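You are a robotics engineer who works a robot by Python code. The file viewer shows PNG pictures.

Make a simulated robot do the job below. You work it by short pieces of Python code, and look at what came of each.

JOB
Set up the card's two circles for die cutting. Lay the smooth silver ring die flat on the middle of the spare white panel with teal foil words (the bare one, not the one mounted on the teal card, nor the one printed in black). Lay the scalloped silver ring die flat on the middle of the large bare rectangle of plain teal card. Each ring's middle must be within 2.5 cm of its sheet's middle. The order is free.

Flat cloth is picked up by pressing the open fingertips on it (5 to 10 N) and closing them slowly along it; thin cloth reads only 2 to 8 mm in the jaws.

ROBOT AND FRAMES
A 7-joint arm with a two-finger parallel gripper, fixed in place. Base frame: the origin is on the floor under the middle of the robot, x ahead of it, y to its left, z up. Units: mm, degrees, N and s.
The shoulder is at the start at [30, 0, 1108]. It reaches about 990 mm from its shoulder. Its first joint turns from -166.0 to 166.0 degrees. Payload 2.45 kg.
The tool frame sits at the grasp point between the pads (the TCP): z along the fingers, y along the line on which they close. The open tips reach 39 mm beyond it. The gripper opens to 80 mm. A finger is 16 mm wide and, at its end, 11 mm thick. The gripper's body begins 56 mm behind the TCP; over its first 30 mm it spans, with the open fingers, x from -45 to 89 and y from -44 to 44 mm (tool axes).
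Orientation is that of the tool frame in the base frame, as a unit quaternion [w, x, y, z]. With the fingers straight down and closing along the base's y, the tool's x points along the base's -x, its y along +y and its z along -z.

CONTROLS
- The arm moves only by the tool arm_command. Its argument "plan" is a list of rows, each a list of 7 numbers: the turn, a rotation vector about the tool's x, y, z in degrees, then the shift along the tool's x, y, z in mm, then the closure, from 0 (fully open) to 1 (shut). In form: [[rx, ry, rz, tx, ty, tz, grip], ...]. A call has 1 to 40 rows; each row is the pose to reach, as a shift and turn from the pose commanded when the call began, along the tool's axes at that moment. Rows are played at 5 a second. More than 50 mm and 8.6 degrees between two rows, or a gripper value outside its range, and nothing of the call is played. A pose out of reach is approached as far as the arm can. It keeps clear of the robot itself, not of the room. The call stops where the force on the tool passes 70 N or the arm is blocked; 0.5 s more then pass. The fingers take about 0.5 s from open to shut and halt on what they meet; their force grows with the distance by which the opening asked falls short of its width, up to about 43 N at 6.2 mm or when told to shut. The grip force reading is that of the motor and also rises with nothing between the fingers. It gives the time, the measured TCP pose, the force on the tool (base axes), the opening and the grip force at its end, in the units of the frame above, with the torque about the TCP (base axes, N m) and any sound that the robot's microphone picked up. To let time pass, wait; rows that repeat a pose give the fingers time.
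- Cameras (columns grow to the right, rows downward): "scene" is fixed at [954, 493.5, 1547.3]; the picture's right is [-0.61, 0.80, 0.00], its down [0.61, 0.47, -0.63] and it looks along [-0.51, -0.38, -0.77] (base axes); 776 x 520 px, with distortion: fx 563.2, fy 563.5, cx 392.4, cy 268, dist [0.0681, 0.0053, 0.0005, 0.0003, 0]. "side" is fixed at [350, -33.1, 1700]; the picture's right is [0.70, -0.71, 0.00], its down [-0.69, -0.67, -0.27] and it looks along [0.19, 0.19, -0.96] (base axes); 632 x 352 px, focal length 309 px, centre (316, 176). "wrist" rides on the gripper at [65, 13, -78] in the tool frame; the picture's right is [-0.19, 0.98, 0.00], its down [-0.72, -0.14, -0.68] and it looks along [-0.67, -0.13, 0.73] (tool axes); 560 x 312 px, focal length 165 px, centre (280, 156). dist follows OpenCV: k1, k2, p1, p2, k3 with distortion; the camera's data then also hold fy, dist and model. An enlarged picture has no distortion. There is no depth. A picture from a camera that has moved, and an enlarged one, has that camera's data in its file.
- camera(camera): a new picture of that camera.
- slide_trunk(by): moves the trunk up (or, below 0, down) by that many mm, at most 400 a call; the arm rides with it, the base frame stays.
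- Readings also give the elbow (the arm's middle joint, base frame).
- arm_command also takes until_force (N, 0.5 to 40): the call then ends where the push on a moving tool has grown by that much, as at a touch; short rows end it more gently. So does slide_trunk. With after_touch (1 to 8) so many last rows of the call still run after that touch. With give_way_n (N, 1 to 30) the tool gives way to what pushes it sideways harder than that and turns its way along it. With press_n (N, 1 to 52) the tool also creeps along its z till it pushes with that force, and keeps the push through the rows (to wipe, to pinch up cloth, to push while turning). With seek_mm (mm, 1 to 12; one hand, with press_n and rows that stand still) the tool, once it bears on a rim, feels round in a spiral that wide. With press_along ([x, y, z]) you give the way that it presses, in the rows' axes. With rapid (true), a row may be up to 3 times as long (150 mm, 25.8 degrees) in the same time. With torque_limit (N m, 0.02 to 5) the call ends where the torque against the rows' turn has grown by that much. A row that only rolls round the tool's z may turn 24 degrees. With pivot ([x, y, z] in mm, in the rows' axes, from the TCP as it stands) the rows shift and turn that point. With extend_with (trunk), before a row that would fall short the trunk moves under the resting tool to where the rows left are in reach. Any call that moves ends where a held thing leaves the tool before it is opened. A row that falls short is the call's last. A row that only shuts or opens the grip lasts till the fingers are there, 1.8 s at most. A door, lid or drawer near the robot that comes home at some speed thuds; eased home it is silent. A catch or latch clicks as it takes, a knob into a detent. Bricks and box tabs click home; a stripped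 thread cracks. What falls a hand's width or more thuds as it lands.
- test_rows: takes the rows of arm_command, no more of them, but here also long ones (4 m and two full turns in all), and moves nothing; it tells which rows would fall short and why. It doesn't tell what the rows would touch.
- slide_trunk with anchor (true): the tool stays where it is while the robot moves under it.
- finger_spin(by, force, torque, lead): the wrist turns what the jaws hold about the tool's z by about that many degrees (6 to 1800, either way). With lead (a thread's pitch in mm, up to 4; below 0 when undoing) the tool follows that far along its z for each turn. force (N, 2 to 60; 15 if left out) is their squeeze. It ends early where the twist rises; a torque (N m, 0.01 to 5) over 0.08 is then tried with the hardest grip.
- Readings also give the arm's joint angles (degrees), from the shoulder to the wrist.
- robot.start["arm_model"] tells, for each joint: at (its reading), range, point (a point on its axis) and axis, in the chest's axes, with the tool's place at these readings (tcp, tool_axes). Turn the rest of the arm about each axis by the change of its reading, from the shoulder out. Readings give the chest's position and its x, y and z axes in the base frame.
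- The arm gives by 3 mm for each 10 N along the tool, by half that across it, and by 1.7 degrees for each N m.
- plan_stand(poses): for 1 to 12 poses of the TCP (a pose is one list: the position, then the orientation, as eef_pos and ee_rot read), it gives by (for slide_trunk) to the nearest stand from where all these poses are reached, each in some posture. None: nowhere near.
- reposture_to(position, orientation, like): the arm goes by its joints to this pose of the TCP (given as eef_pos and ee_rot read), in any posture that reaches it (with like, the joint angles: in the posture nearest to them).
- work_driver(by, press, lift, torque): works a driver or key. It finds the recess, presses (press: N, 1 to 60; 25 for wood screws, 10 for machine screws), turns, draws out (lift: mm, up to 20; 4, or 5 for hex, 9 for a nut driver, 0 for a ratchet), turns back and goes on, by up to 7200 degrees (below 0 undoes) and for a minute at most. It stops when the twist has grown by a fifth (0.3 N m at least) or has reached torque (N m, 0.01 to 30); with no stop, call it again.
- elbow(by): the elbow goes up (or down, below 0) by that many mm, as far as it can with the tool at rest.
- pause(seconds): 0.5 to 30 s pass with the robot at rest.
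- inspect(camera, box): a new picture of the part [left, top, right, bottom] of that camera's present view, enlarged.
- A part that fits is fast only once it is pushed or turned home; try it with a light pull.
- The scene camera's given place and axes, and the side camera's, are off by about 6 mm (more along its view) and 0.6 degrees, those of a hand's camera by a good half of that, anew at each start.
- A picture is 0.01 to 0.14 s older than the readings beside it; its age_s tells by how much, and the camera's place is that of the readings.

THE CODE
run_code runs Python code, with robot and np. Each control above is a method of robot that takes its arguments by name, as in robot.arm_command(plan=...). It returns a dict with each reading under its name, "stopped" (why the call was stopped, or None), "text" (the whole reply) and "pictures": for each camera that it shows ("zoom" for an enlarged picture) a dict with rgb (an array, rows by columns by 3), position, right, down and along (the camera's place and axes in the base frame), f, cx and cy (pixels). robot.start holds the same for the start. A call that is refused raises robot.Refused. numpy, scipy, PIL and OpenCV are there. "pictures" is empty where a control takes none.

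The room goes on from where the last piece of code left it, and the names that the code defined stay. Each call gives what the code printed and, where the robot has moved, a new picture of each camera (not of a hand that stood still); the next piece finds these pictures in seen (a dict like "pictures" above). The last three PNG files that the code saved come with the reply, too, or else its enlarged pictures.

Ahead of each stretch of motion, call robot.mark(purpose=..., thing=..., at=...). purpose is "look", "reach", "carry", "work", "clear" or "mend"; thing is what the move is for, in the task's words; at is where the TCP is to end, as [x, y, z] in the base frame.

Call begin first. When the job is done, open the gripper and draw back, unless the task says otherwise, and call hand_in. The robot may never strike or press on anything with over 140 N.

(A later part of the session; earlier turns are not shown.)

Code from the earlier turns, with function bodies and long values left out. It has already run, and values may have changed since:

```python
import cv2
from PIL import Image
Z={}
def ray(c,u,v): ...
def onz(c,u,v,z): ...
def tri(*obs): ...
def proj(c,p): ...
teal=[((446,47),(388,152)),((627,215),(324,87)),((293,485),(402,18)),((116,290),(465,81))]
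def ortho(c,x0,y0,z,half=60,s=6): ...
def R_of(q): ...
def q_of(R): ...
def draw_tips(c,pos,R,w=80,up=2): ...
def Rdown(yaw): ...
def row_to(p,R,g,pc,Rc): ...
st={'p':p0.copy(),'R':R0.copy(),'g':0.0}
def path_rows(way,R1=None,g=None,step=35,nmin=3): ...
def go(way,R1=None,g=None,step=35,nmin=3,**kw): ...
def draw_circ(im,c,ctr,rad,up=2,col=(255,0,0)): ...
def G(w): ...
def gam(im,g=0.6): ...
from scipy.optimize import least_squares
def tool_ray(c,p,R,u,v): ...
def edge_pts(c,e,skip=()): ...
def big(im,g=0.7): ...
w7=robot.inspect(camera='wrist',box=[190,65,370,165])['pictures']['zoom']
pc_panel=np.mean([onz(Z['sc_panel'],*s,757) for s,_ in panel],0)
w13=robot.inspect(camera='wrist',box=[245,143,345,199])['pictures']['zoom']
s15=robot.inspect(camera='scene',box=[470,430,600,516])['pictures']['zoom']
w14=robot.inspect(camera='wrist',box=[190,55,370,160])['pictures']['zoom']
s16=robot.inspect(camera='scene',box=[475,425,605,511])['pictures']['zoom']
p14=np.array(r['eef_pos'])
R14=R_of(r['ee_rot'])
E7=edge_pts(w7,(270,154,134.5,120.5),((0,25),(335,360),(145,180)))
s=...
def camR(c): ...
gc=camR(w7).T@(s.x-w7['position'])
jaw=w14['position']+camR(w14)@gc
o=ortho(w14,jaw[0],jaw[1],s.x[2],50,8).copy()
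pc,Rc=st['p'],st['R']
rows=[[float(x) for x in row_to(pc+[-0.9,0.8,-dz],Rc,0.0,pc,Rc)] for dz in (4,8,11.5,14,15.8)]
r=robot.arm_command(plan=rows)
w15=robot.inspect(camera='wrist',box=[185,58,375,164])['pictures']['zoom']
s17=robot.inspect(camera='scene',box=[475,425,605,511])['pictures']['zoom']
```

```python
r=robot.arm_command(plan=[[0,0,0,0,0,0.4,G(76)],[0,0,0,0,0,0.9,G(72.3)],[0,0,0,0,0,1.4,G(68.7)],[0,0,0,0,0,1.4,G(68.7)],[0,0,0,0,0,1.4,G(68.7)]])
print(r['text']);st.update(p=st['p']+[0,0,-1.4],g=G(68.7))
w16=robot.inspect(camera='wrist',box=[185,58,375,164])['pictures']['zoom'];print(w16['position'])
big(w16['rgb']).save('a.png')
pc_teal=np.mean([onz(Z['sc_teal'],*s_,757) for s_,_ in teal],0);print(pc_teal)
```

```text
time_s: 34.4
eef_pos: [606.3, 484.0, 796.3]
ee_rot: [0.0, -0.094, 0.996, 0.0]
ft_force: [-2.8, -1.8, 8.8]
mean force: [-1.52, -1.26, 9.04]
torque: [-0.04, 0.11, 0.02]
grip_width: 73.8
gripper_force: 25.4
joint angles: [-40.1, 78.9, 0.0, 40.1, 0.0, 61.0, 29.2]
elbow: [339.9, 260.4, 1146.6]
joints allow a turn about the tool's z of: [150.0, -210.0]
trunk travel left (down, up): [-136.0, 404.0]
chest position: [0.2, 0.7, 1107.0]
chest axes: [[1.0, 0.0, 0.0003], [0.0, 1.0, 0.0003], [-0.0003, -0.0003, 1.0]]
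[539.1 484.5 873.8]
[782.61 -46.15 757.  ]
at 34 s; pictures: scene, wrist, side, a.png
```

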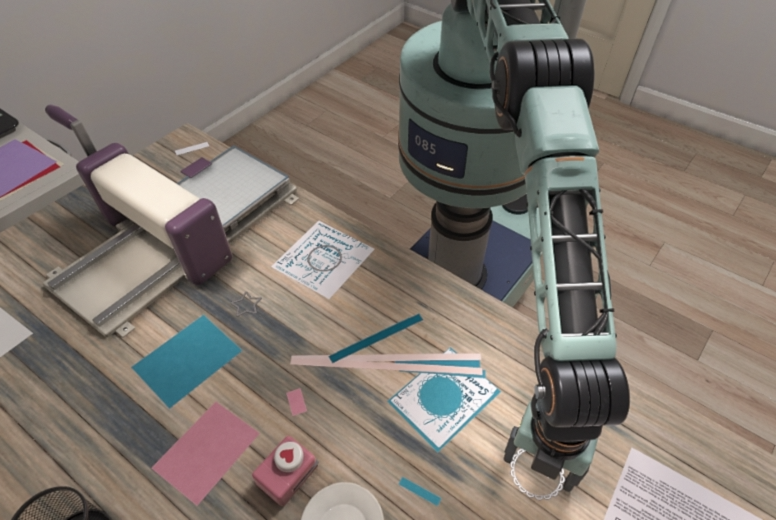

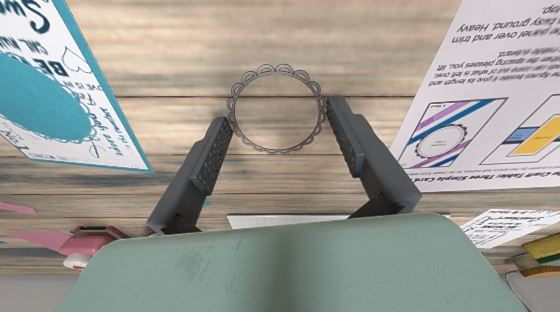

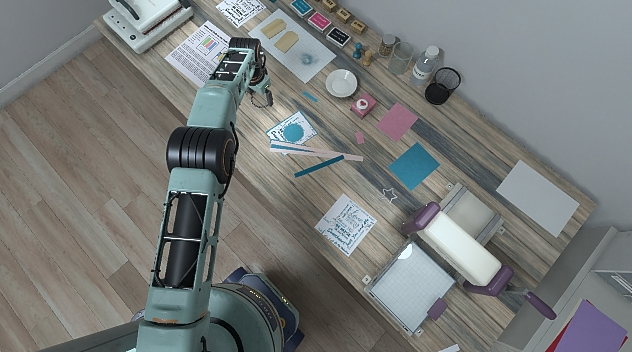

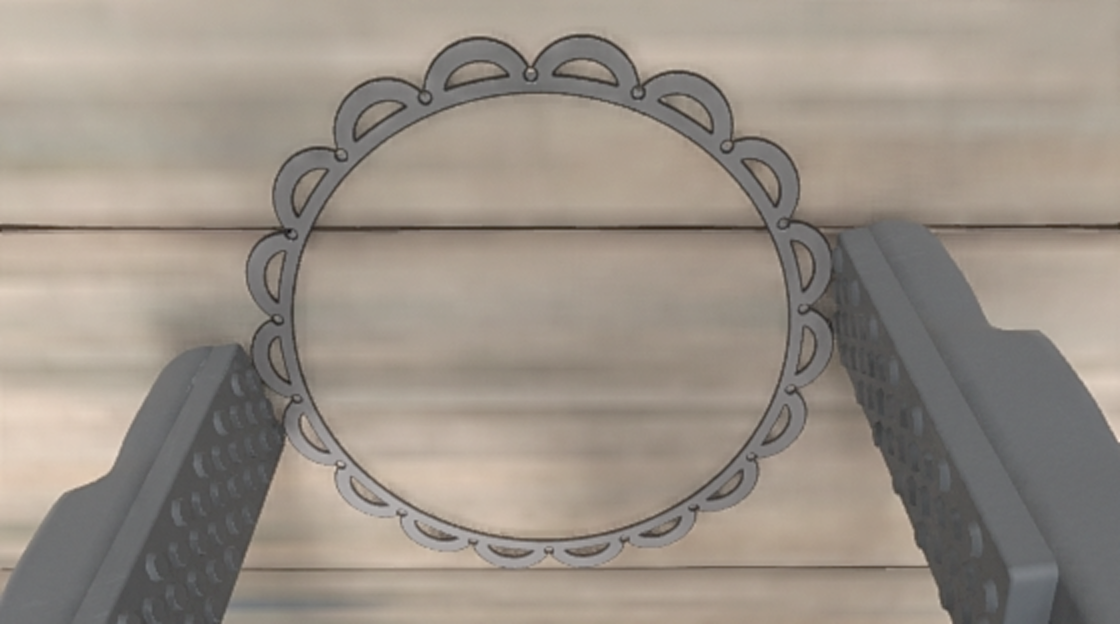

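```python
robot.mark(purpose='carry',thing='scalloped silver ring die',at=[782,-45,797])
r=go([st['p']+[0,0,30]],nmin=4)
if r['gripper_force']>10 and r['grip_width']>71 and not r['stopped']:
    r=go([[615,440,875],[782,-44.5,890],[782,-44.5,813]],step=38)
    w17=robot.inspect(camera='wrist',box=[130,10,430,180])['pictures']['zoom'];print(w17['position'])
    s18=robot.inspect(camera='scene',box=[115,305,265,415])['pictures']['zoom']
```

```text
time_s: 35.9
eef_pos: [604.7, 483.1, 822.8]
ee_rot: [0.0, -0.094, 0.996, 0.0]
ft_force: [-0.4, -1.1, -0.2]
torque: [0.01, 0.02, 0.04]
grip_width: 73.8
gripper_force: 25.6
joint angles: [-40.1, 75.7, 0.0, 42.7, 0.0, 61.6, 29.2]
elbow: [336.5, 259.2, 1167.4]
joints allow a turn about the tool's z of: [160.0, -220.0]
trunk travel left (down, up): [-136.0, 404.0]
chest position: [0.1, 0.5, 1107.7]
chest axes: [[1.0, 0.0, -0.0003], [0.0, 1.0, -0.0002], [0.0003, 0.0002, 1.0]]
time_s: 40.9
eef_pos: [782.9, -44.9, 812.7]
ee_rot: [0.0, -0.094, 0.996, 0.0]
ft_force: [-1.2, -1.2, -0.3]
torque: [-0.01, -0.02, 0.0]
grip_width: 73.8
gripper_force: 25.7
joint angles: [4.0, 77.4, 1.5, 40.6, -1.7, 62.0, -13.8]
elbow: [431.8, -27.7, 1158.2]
joints allow a turn about the tool's z of: [200.0, -170.0]
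trunk travel left (down, up): [-136.0, 404.0]
chest position: [0.0, 0.2, 1107.7]
chest axes: [[1.0, 0.0, -0.0003], [0.0, 1.0, 0.0], [0.0003, 0.0, 1.0]]
[716.2 -44.8 890.3]
at 41 s; pictures: scene, wrist, side, 108_zoom.png, 109_zoom.png
```

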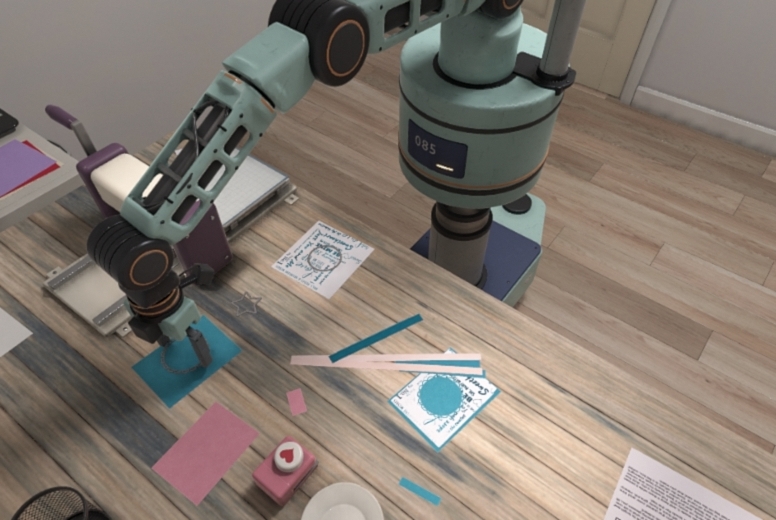

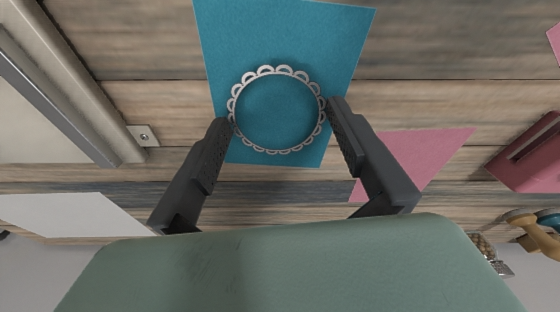

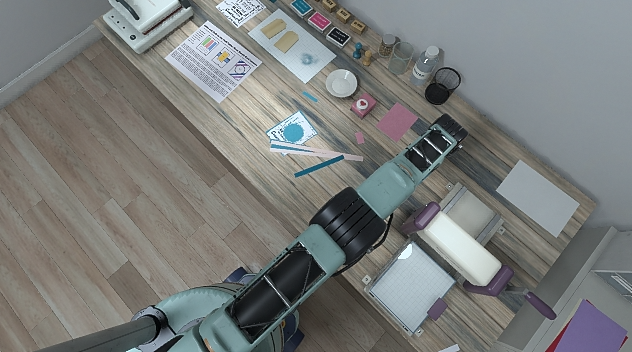

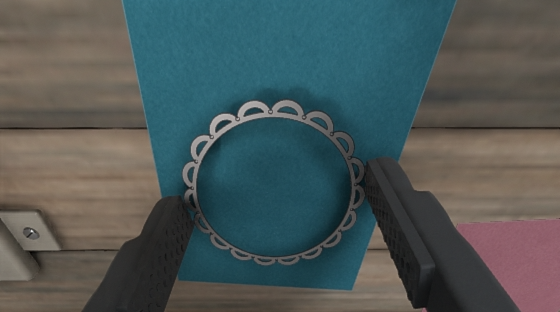

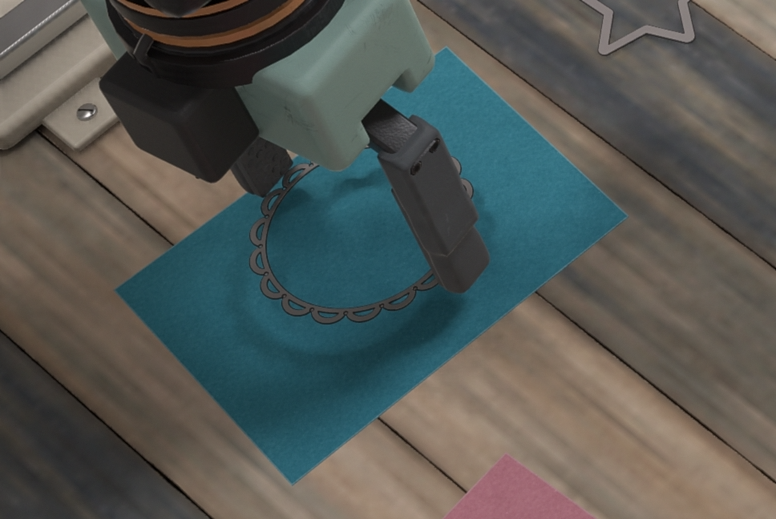

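```python
ring=onz(s18,362,228,774);print(pc_teal,ring)
wc=seen['wrist'];cs=[onz(wc,*q,763) for q in((377,8),(319,167.5),(225,162))]
print('wrist: card',(cs[0]+cs[2])/2,'jaw',w17['position']+camR(w17)@gc)
pc,Rc=st['p'],st['R']
rows=[[float(x) for x in row_to([pc[0],pc[1],z],Rc,st['g'],pc,Rc)] for z in [809,805,802,800,799,798,797,796,795,794,793,792,791]]
r=robot.arm_command(plan=rows,until_force=2)
print(r['text'])
st['p']=np.array([pc[0],pc[1],r['eef_pos'][2]])
w18=robot.inspect(camera='wrist',box=[185,58,375,164])['pictures']['zoom'];print(w18['position'])
s19=robot.inspect(camera='scene',box=[115,305,265,415])['pictures']['zoom']
```

```text
[782.61 -46.15 757.  ] [782.57 -45.13 774.  ]
wrist: card [781.19 -47.22 763.  ] jaw [780.6  -47.18 783.88]
time_s: 43.1
eef_pos: [783.1, -44.2, 797.3]
ee_rot: [0.0, -0.094, 0.996, 0.0]
ft_force: [-0.1, 0.3, 0.8]
torque: [0.02, -0.03, 0.0]
grip_width: 73.8
gripper_force: 25.9
joint angles: [3.9, 78.9, 1.5, 39.8, -1.7, 61.3, -13.7]
elbow: [435.6, -27.4, 1145.2]
joints allow a turn about the tool's z of: [200.0, -170.0]
trunk travel left (down, up): [-136.0, 404.0]
chest position: [0.1, 0.2, 1107.7]
chest axes: [[1.0, 0.0, -0.0004], [0.0, 1.0, 0.0], [0.0004, 0.0, 1.0]]
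stopped in row 9: the force on the tool changed by as much as was asked; the commanded pose now lies on the row's line, as far along as the tool got
[716.  -45.  874.3]
at 43 s; pictures: scene, wrist, side, 112_zoom.png, 113_zoom.png
```

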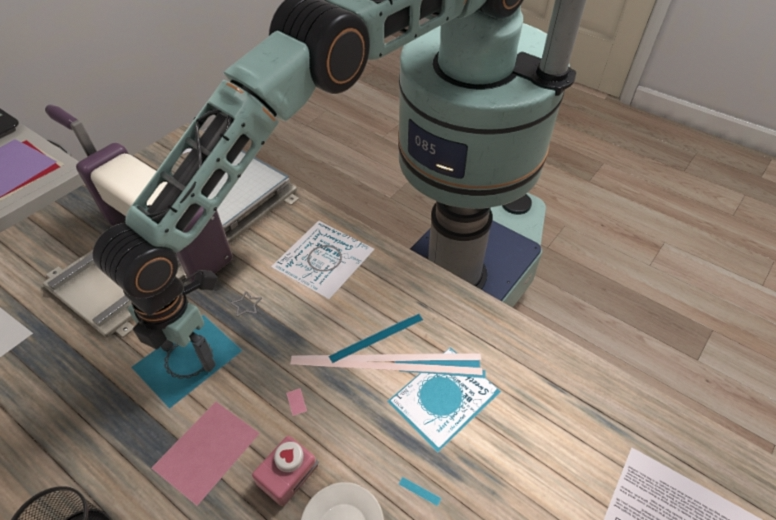

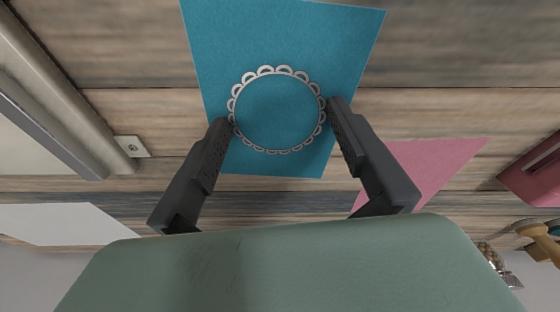

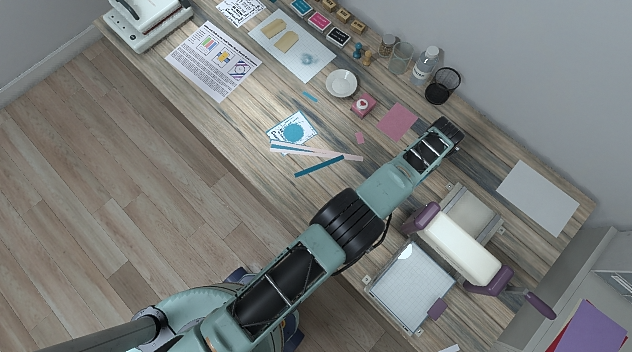

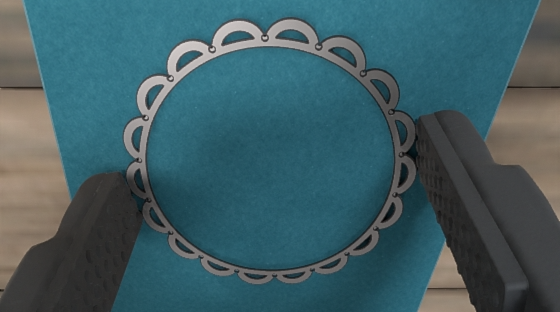

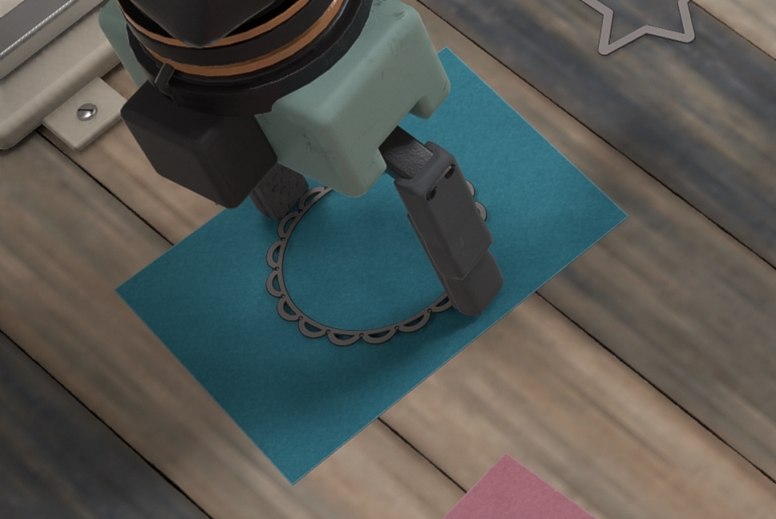

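```python
robot.mark(purpose='clear',thing='scalloped silver ring die',at=[720,-25,960])
r=robot.arm_command(plan=[[0,0,0,0,0,-1.2,G(78)],[0,0,0,0,0,-2.2,G(78)],[0,0,0,0,0,-2.8,G(78)],[0,0,0,0,0,-4,G(78)],[0,0,0,0,0,-10,G(78)],[0,0,0,0,0,-20,G(78)]])
print(r['text'])
st.update(p=st['p']+[0,0,20],g=G(78))
if r['grip_width']>76 and not r['stopped']:
    r=go([[782,-44.5,900],[720,-25,960]],g=0.0,step=40)
f1=robot.inspect(camera='scene',box=[115,305,265,415])['pictures']['zoom']
f2=robot.inspect(camera='scene',box=[250,200,400,310])['pictures']['zoom']
ims=[]
for f,c in((f1,pc_teal),(f2,pc_panel)):
    o=ortho(f,c[0],c[1],757,85,4).copy();cv2.drawMarker(o,(340,340),(255,0,0),cv2.MARKER_CROSS,20,2);ims.append(o)
Image.fromarray(np.hstack(ims)).save('a.png');Image.fromarray(np.hstack([f1['rgb'],f2['rgb']])).save('b.png')
```

```text
time_s: 44.8
eef_pos: [782.2, -44.5, 817.0]
ee_rot: [0.0, -0.094, 0.996, 0.0]
ft_force: [-0.2, 0.4, 0.4]
torque: [0.02, 0.0, -0.02]
grip_width: 77.3
gripper_force: 0.1
joint angles: [4.0, 76.9, 1.5, 40.9, -1.7, 62.3, -13.7]
elbow: [435.8, -26.9, 1162.8]
joints allow a turn about the tool's z of: [200.0, -170.0]
trunk travel left (down, up): [-136.0, 404.0]
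chest position: [0.1, 0.2, 1107.7]
chest axes: [[1.0, 0.0, -0.0004], [0.0, 1.0, 0.0], [0.0004, 0.0, 1.0]]
time_s: 46.6
eef_pos: [720.3, -25.1, 960.2]
ee_rot: [0.001, -0.094, 0.996, 0.0]
ft_force: [0.3, -0.9, -0.8]
torque: [-0.02, -0.01, -0.02]
grip_width: 77.3
gripper_force: 0.0
joint angles: [3.0, 52.9, 1.6, 67.5, -1.5, 59.5, -12.1]
elbow: [374.7, -15.5, 1318.5]
joints allow a turn about the tool's z of: [210.0, -180.0]
trunk travel left (down, up): [-136.0, 404.0]
chest position: [0.0, 0.2, 1107.7]
chest axes: [[1.0, 0.0, -0.0002], [0.0, 1.0, 0.0], [0.0002, 0.0, 1.0]]
at 47 s; pictures: scene, wrist, side, a.png, b.png
```

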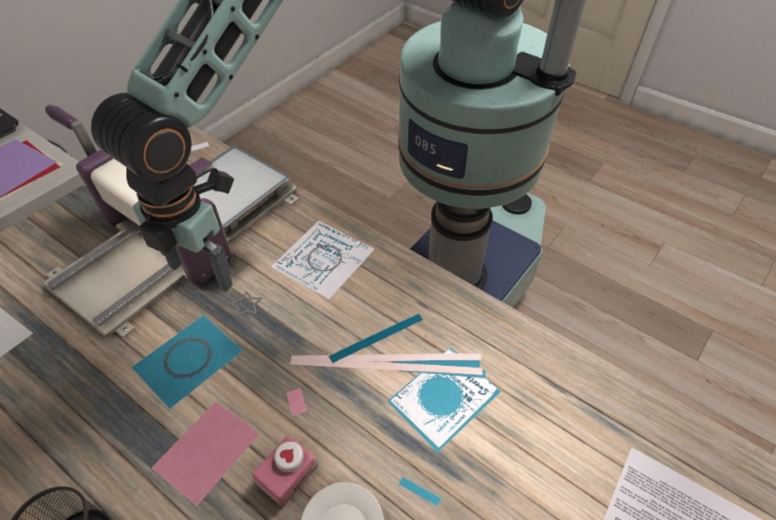

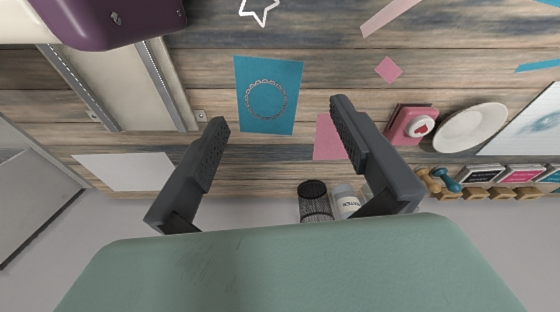

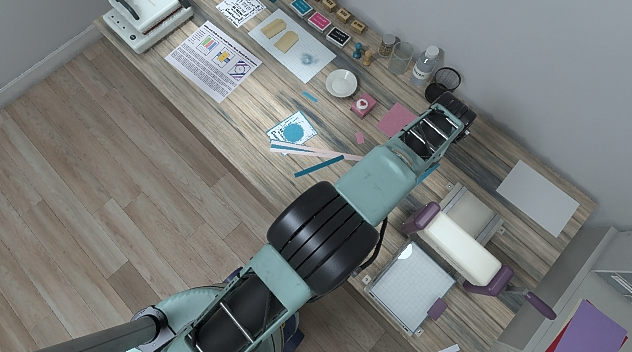

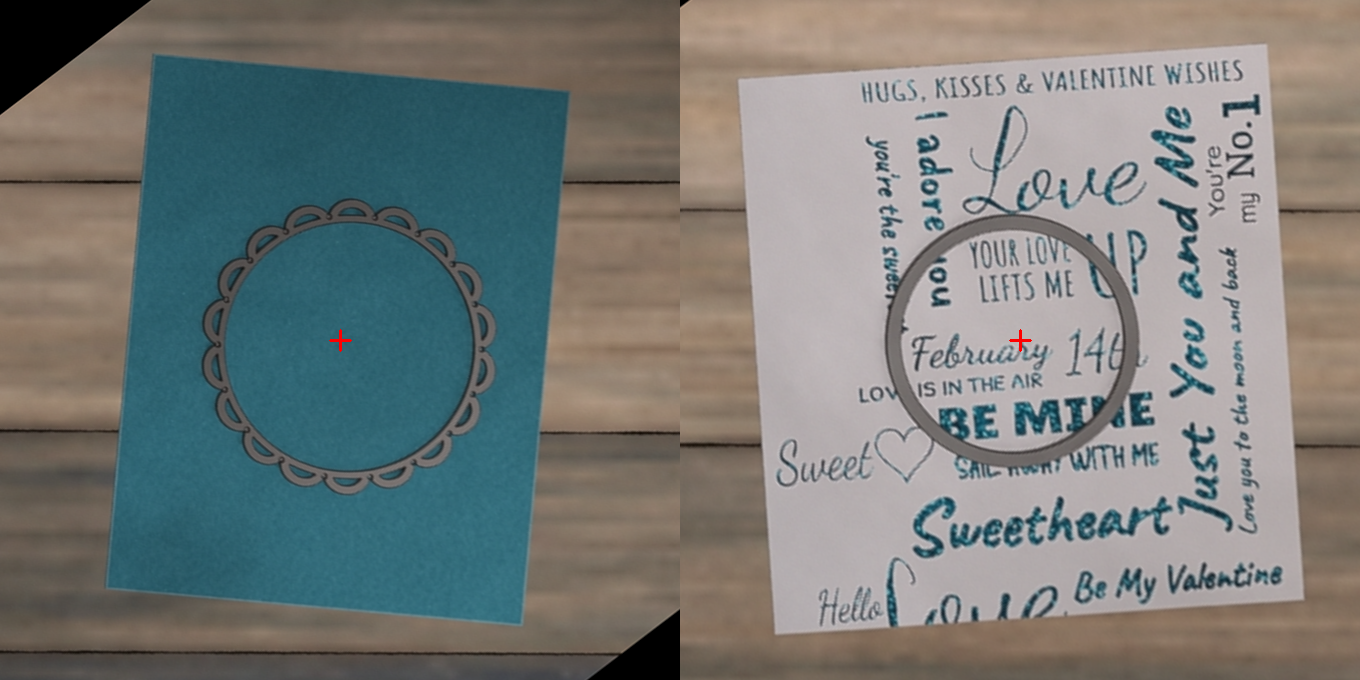

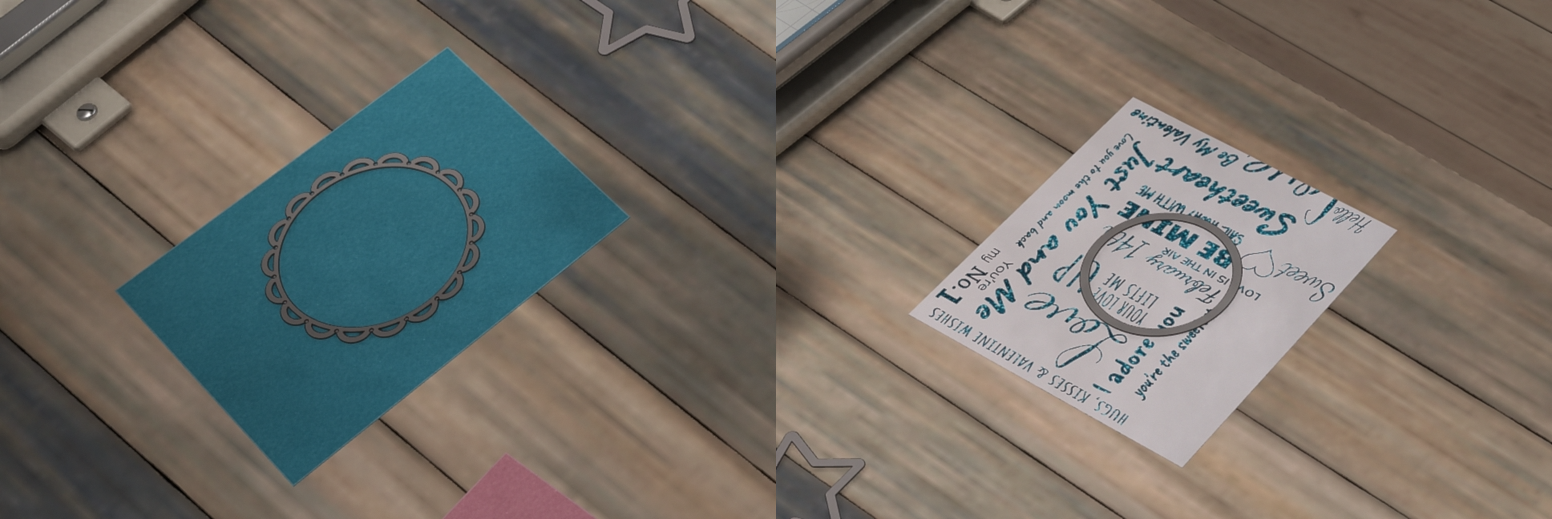

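Request:
hand_in()

```text
Handed in.
```

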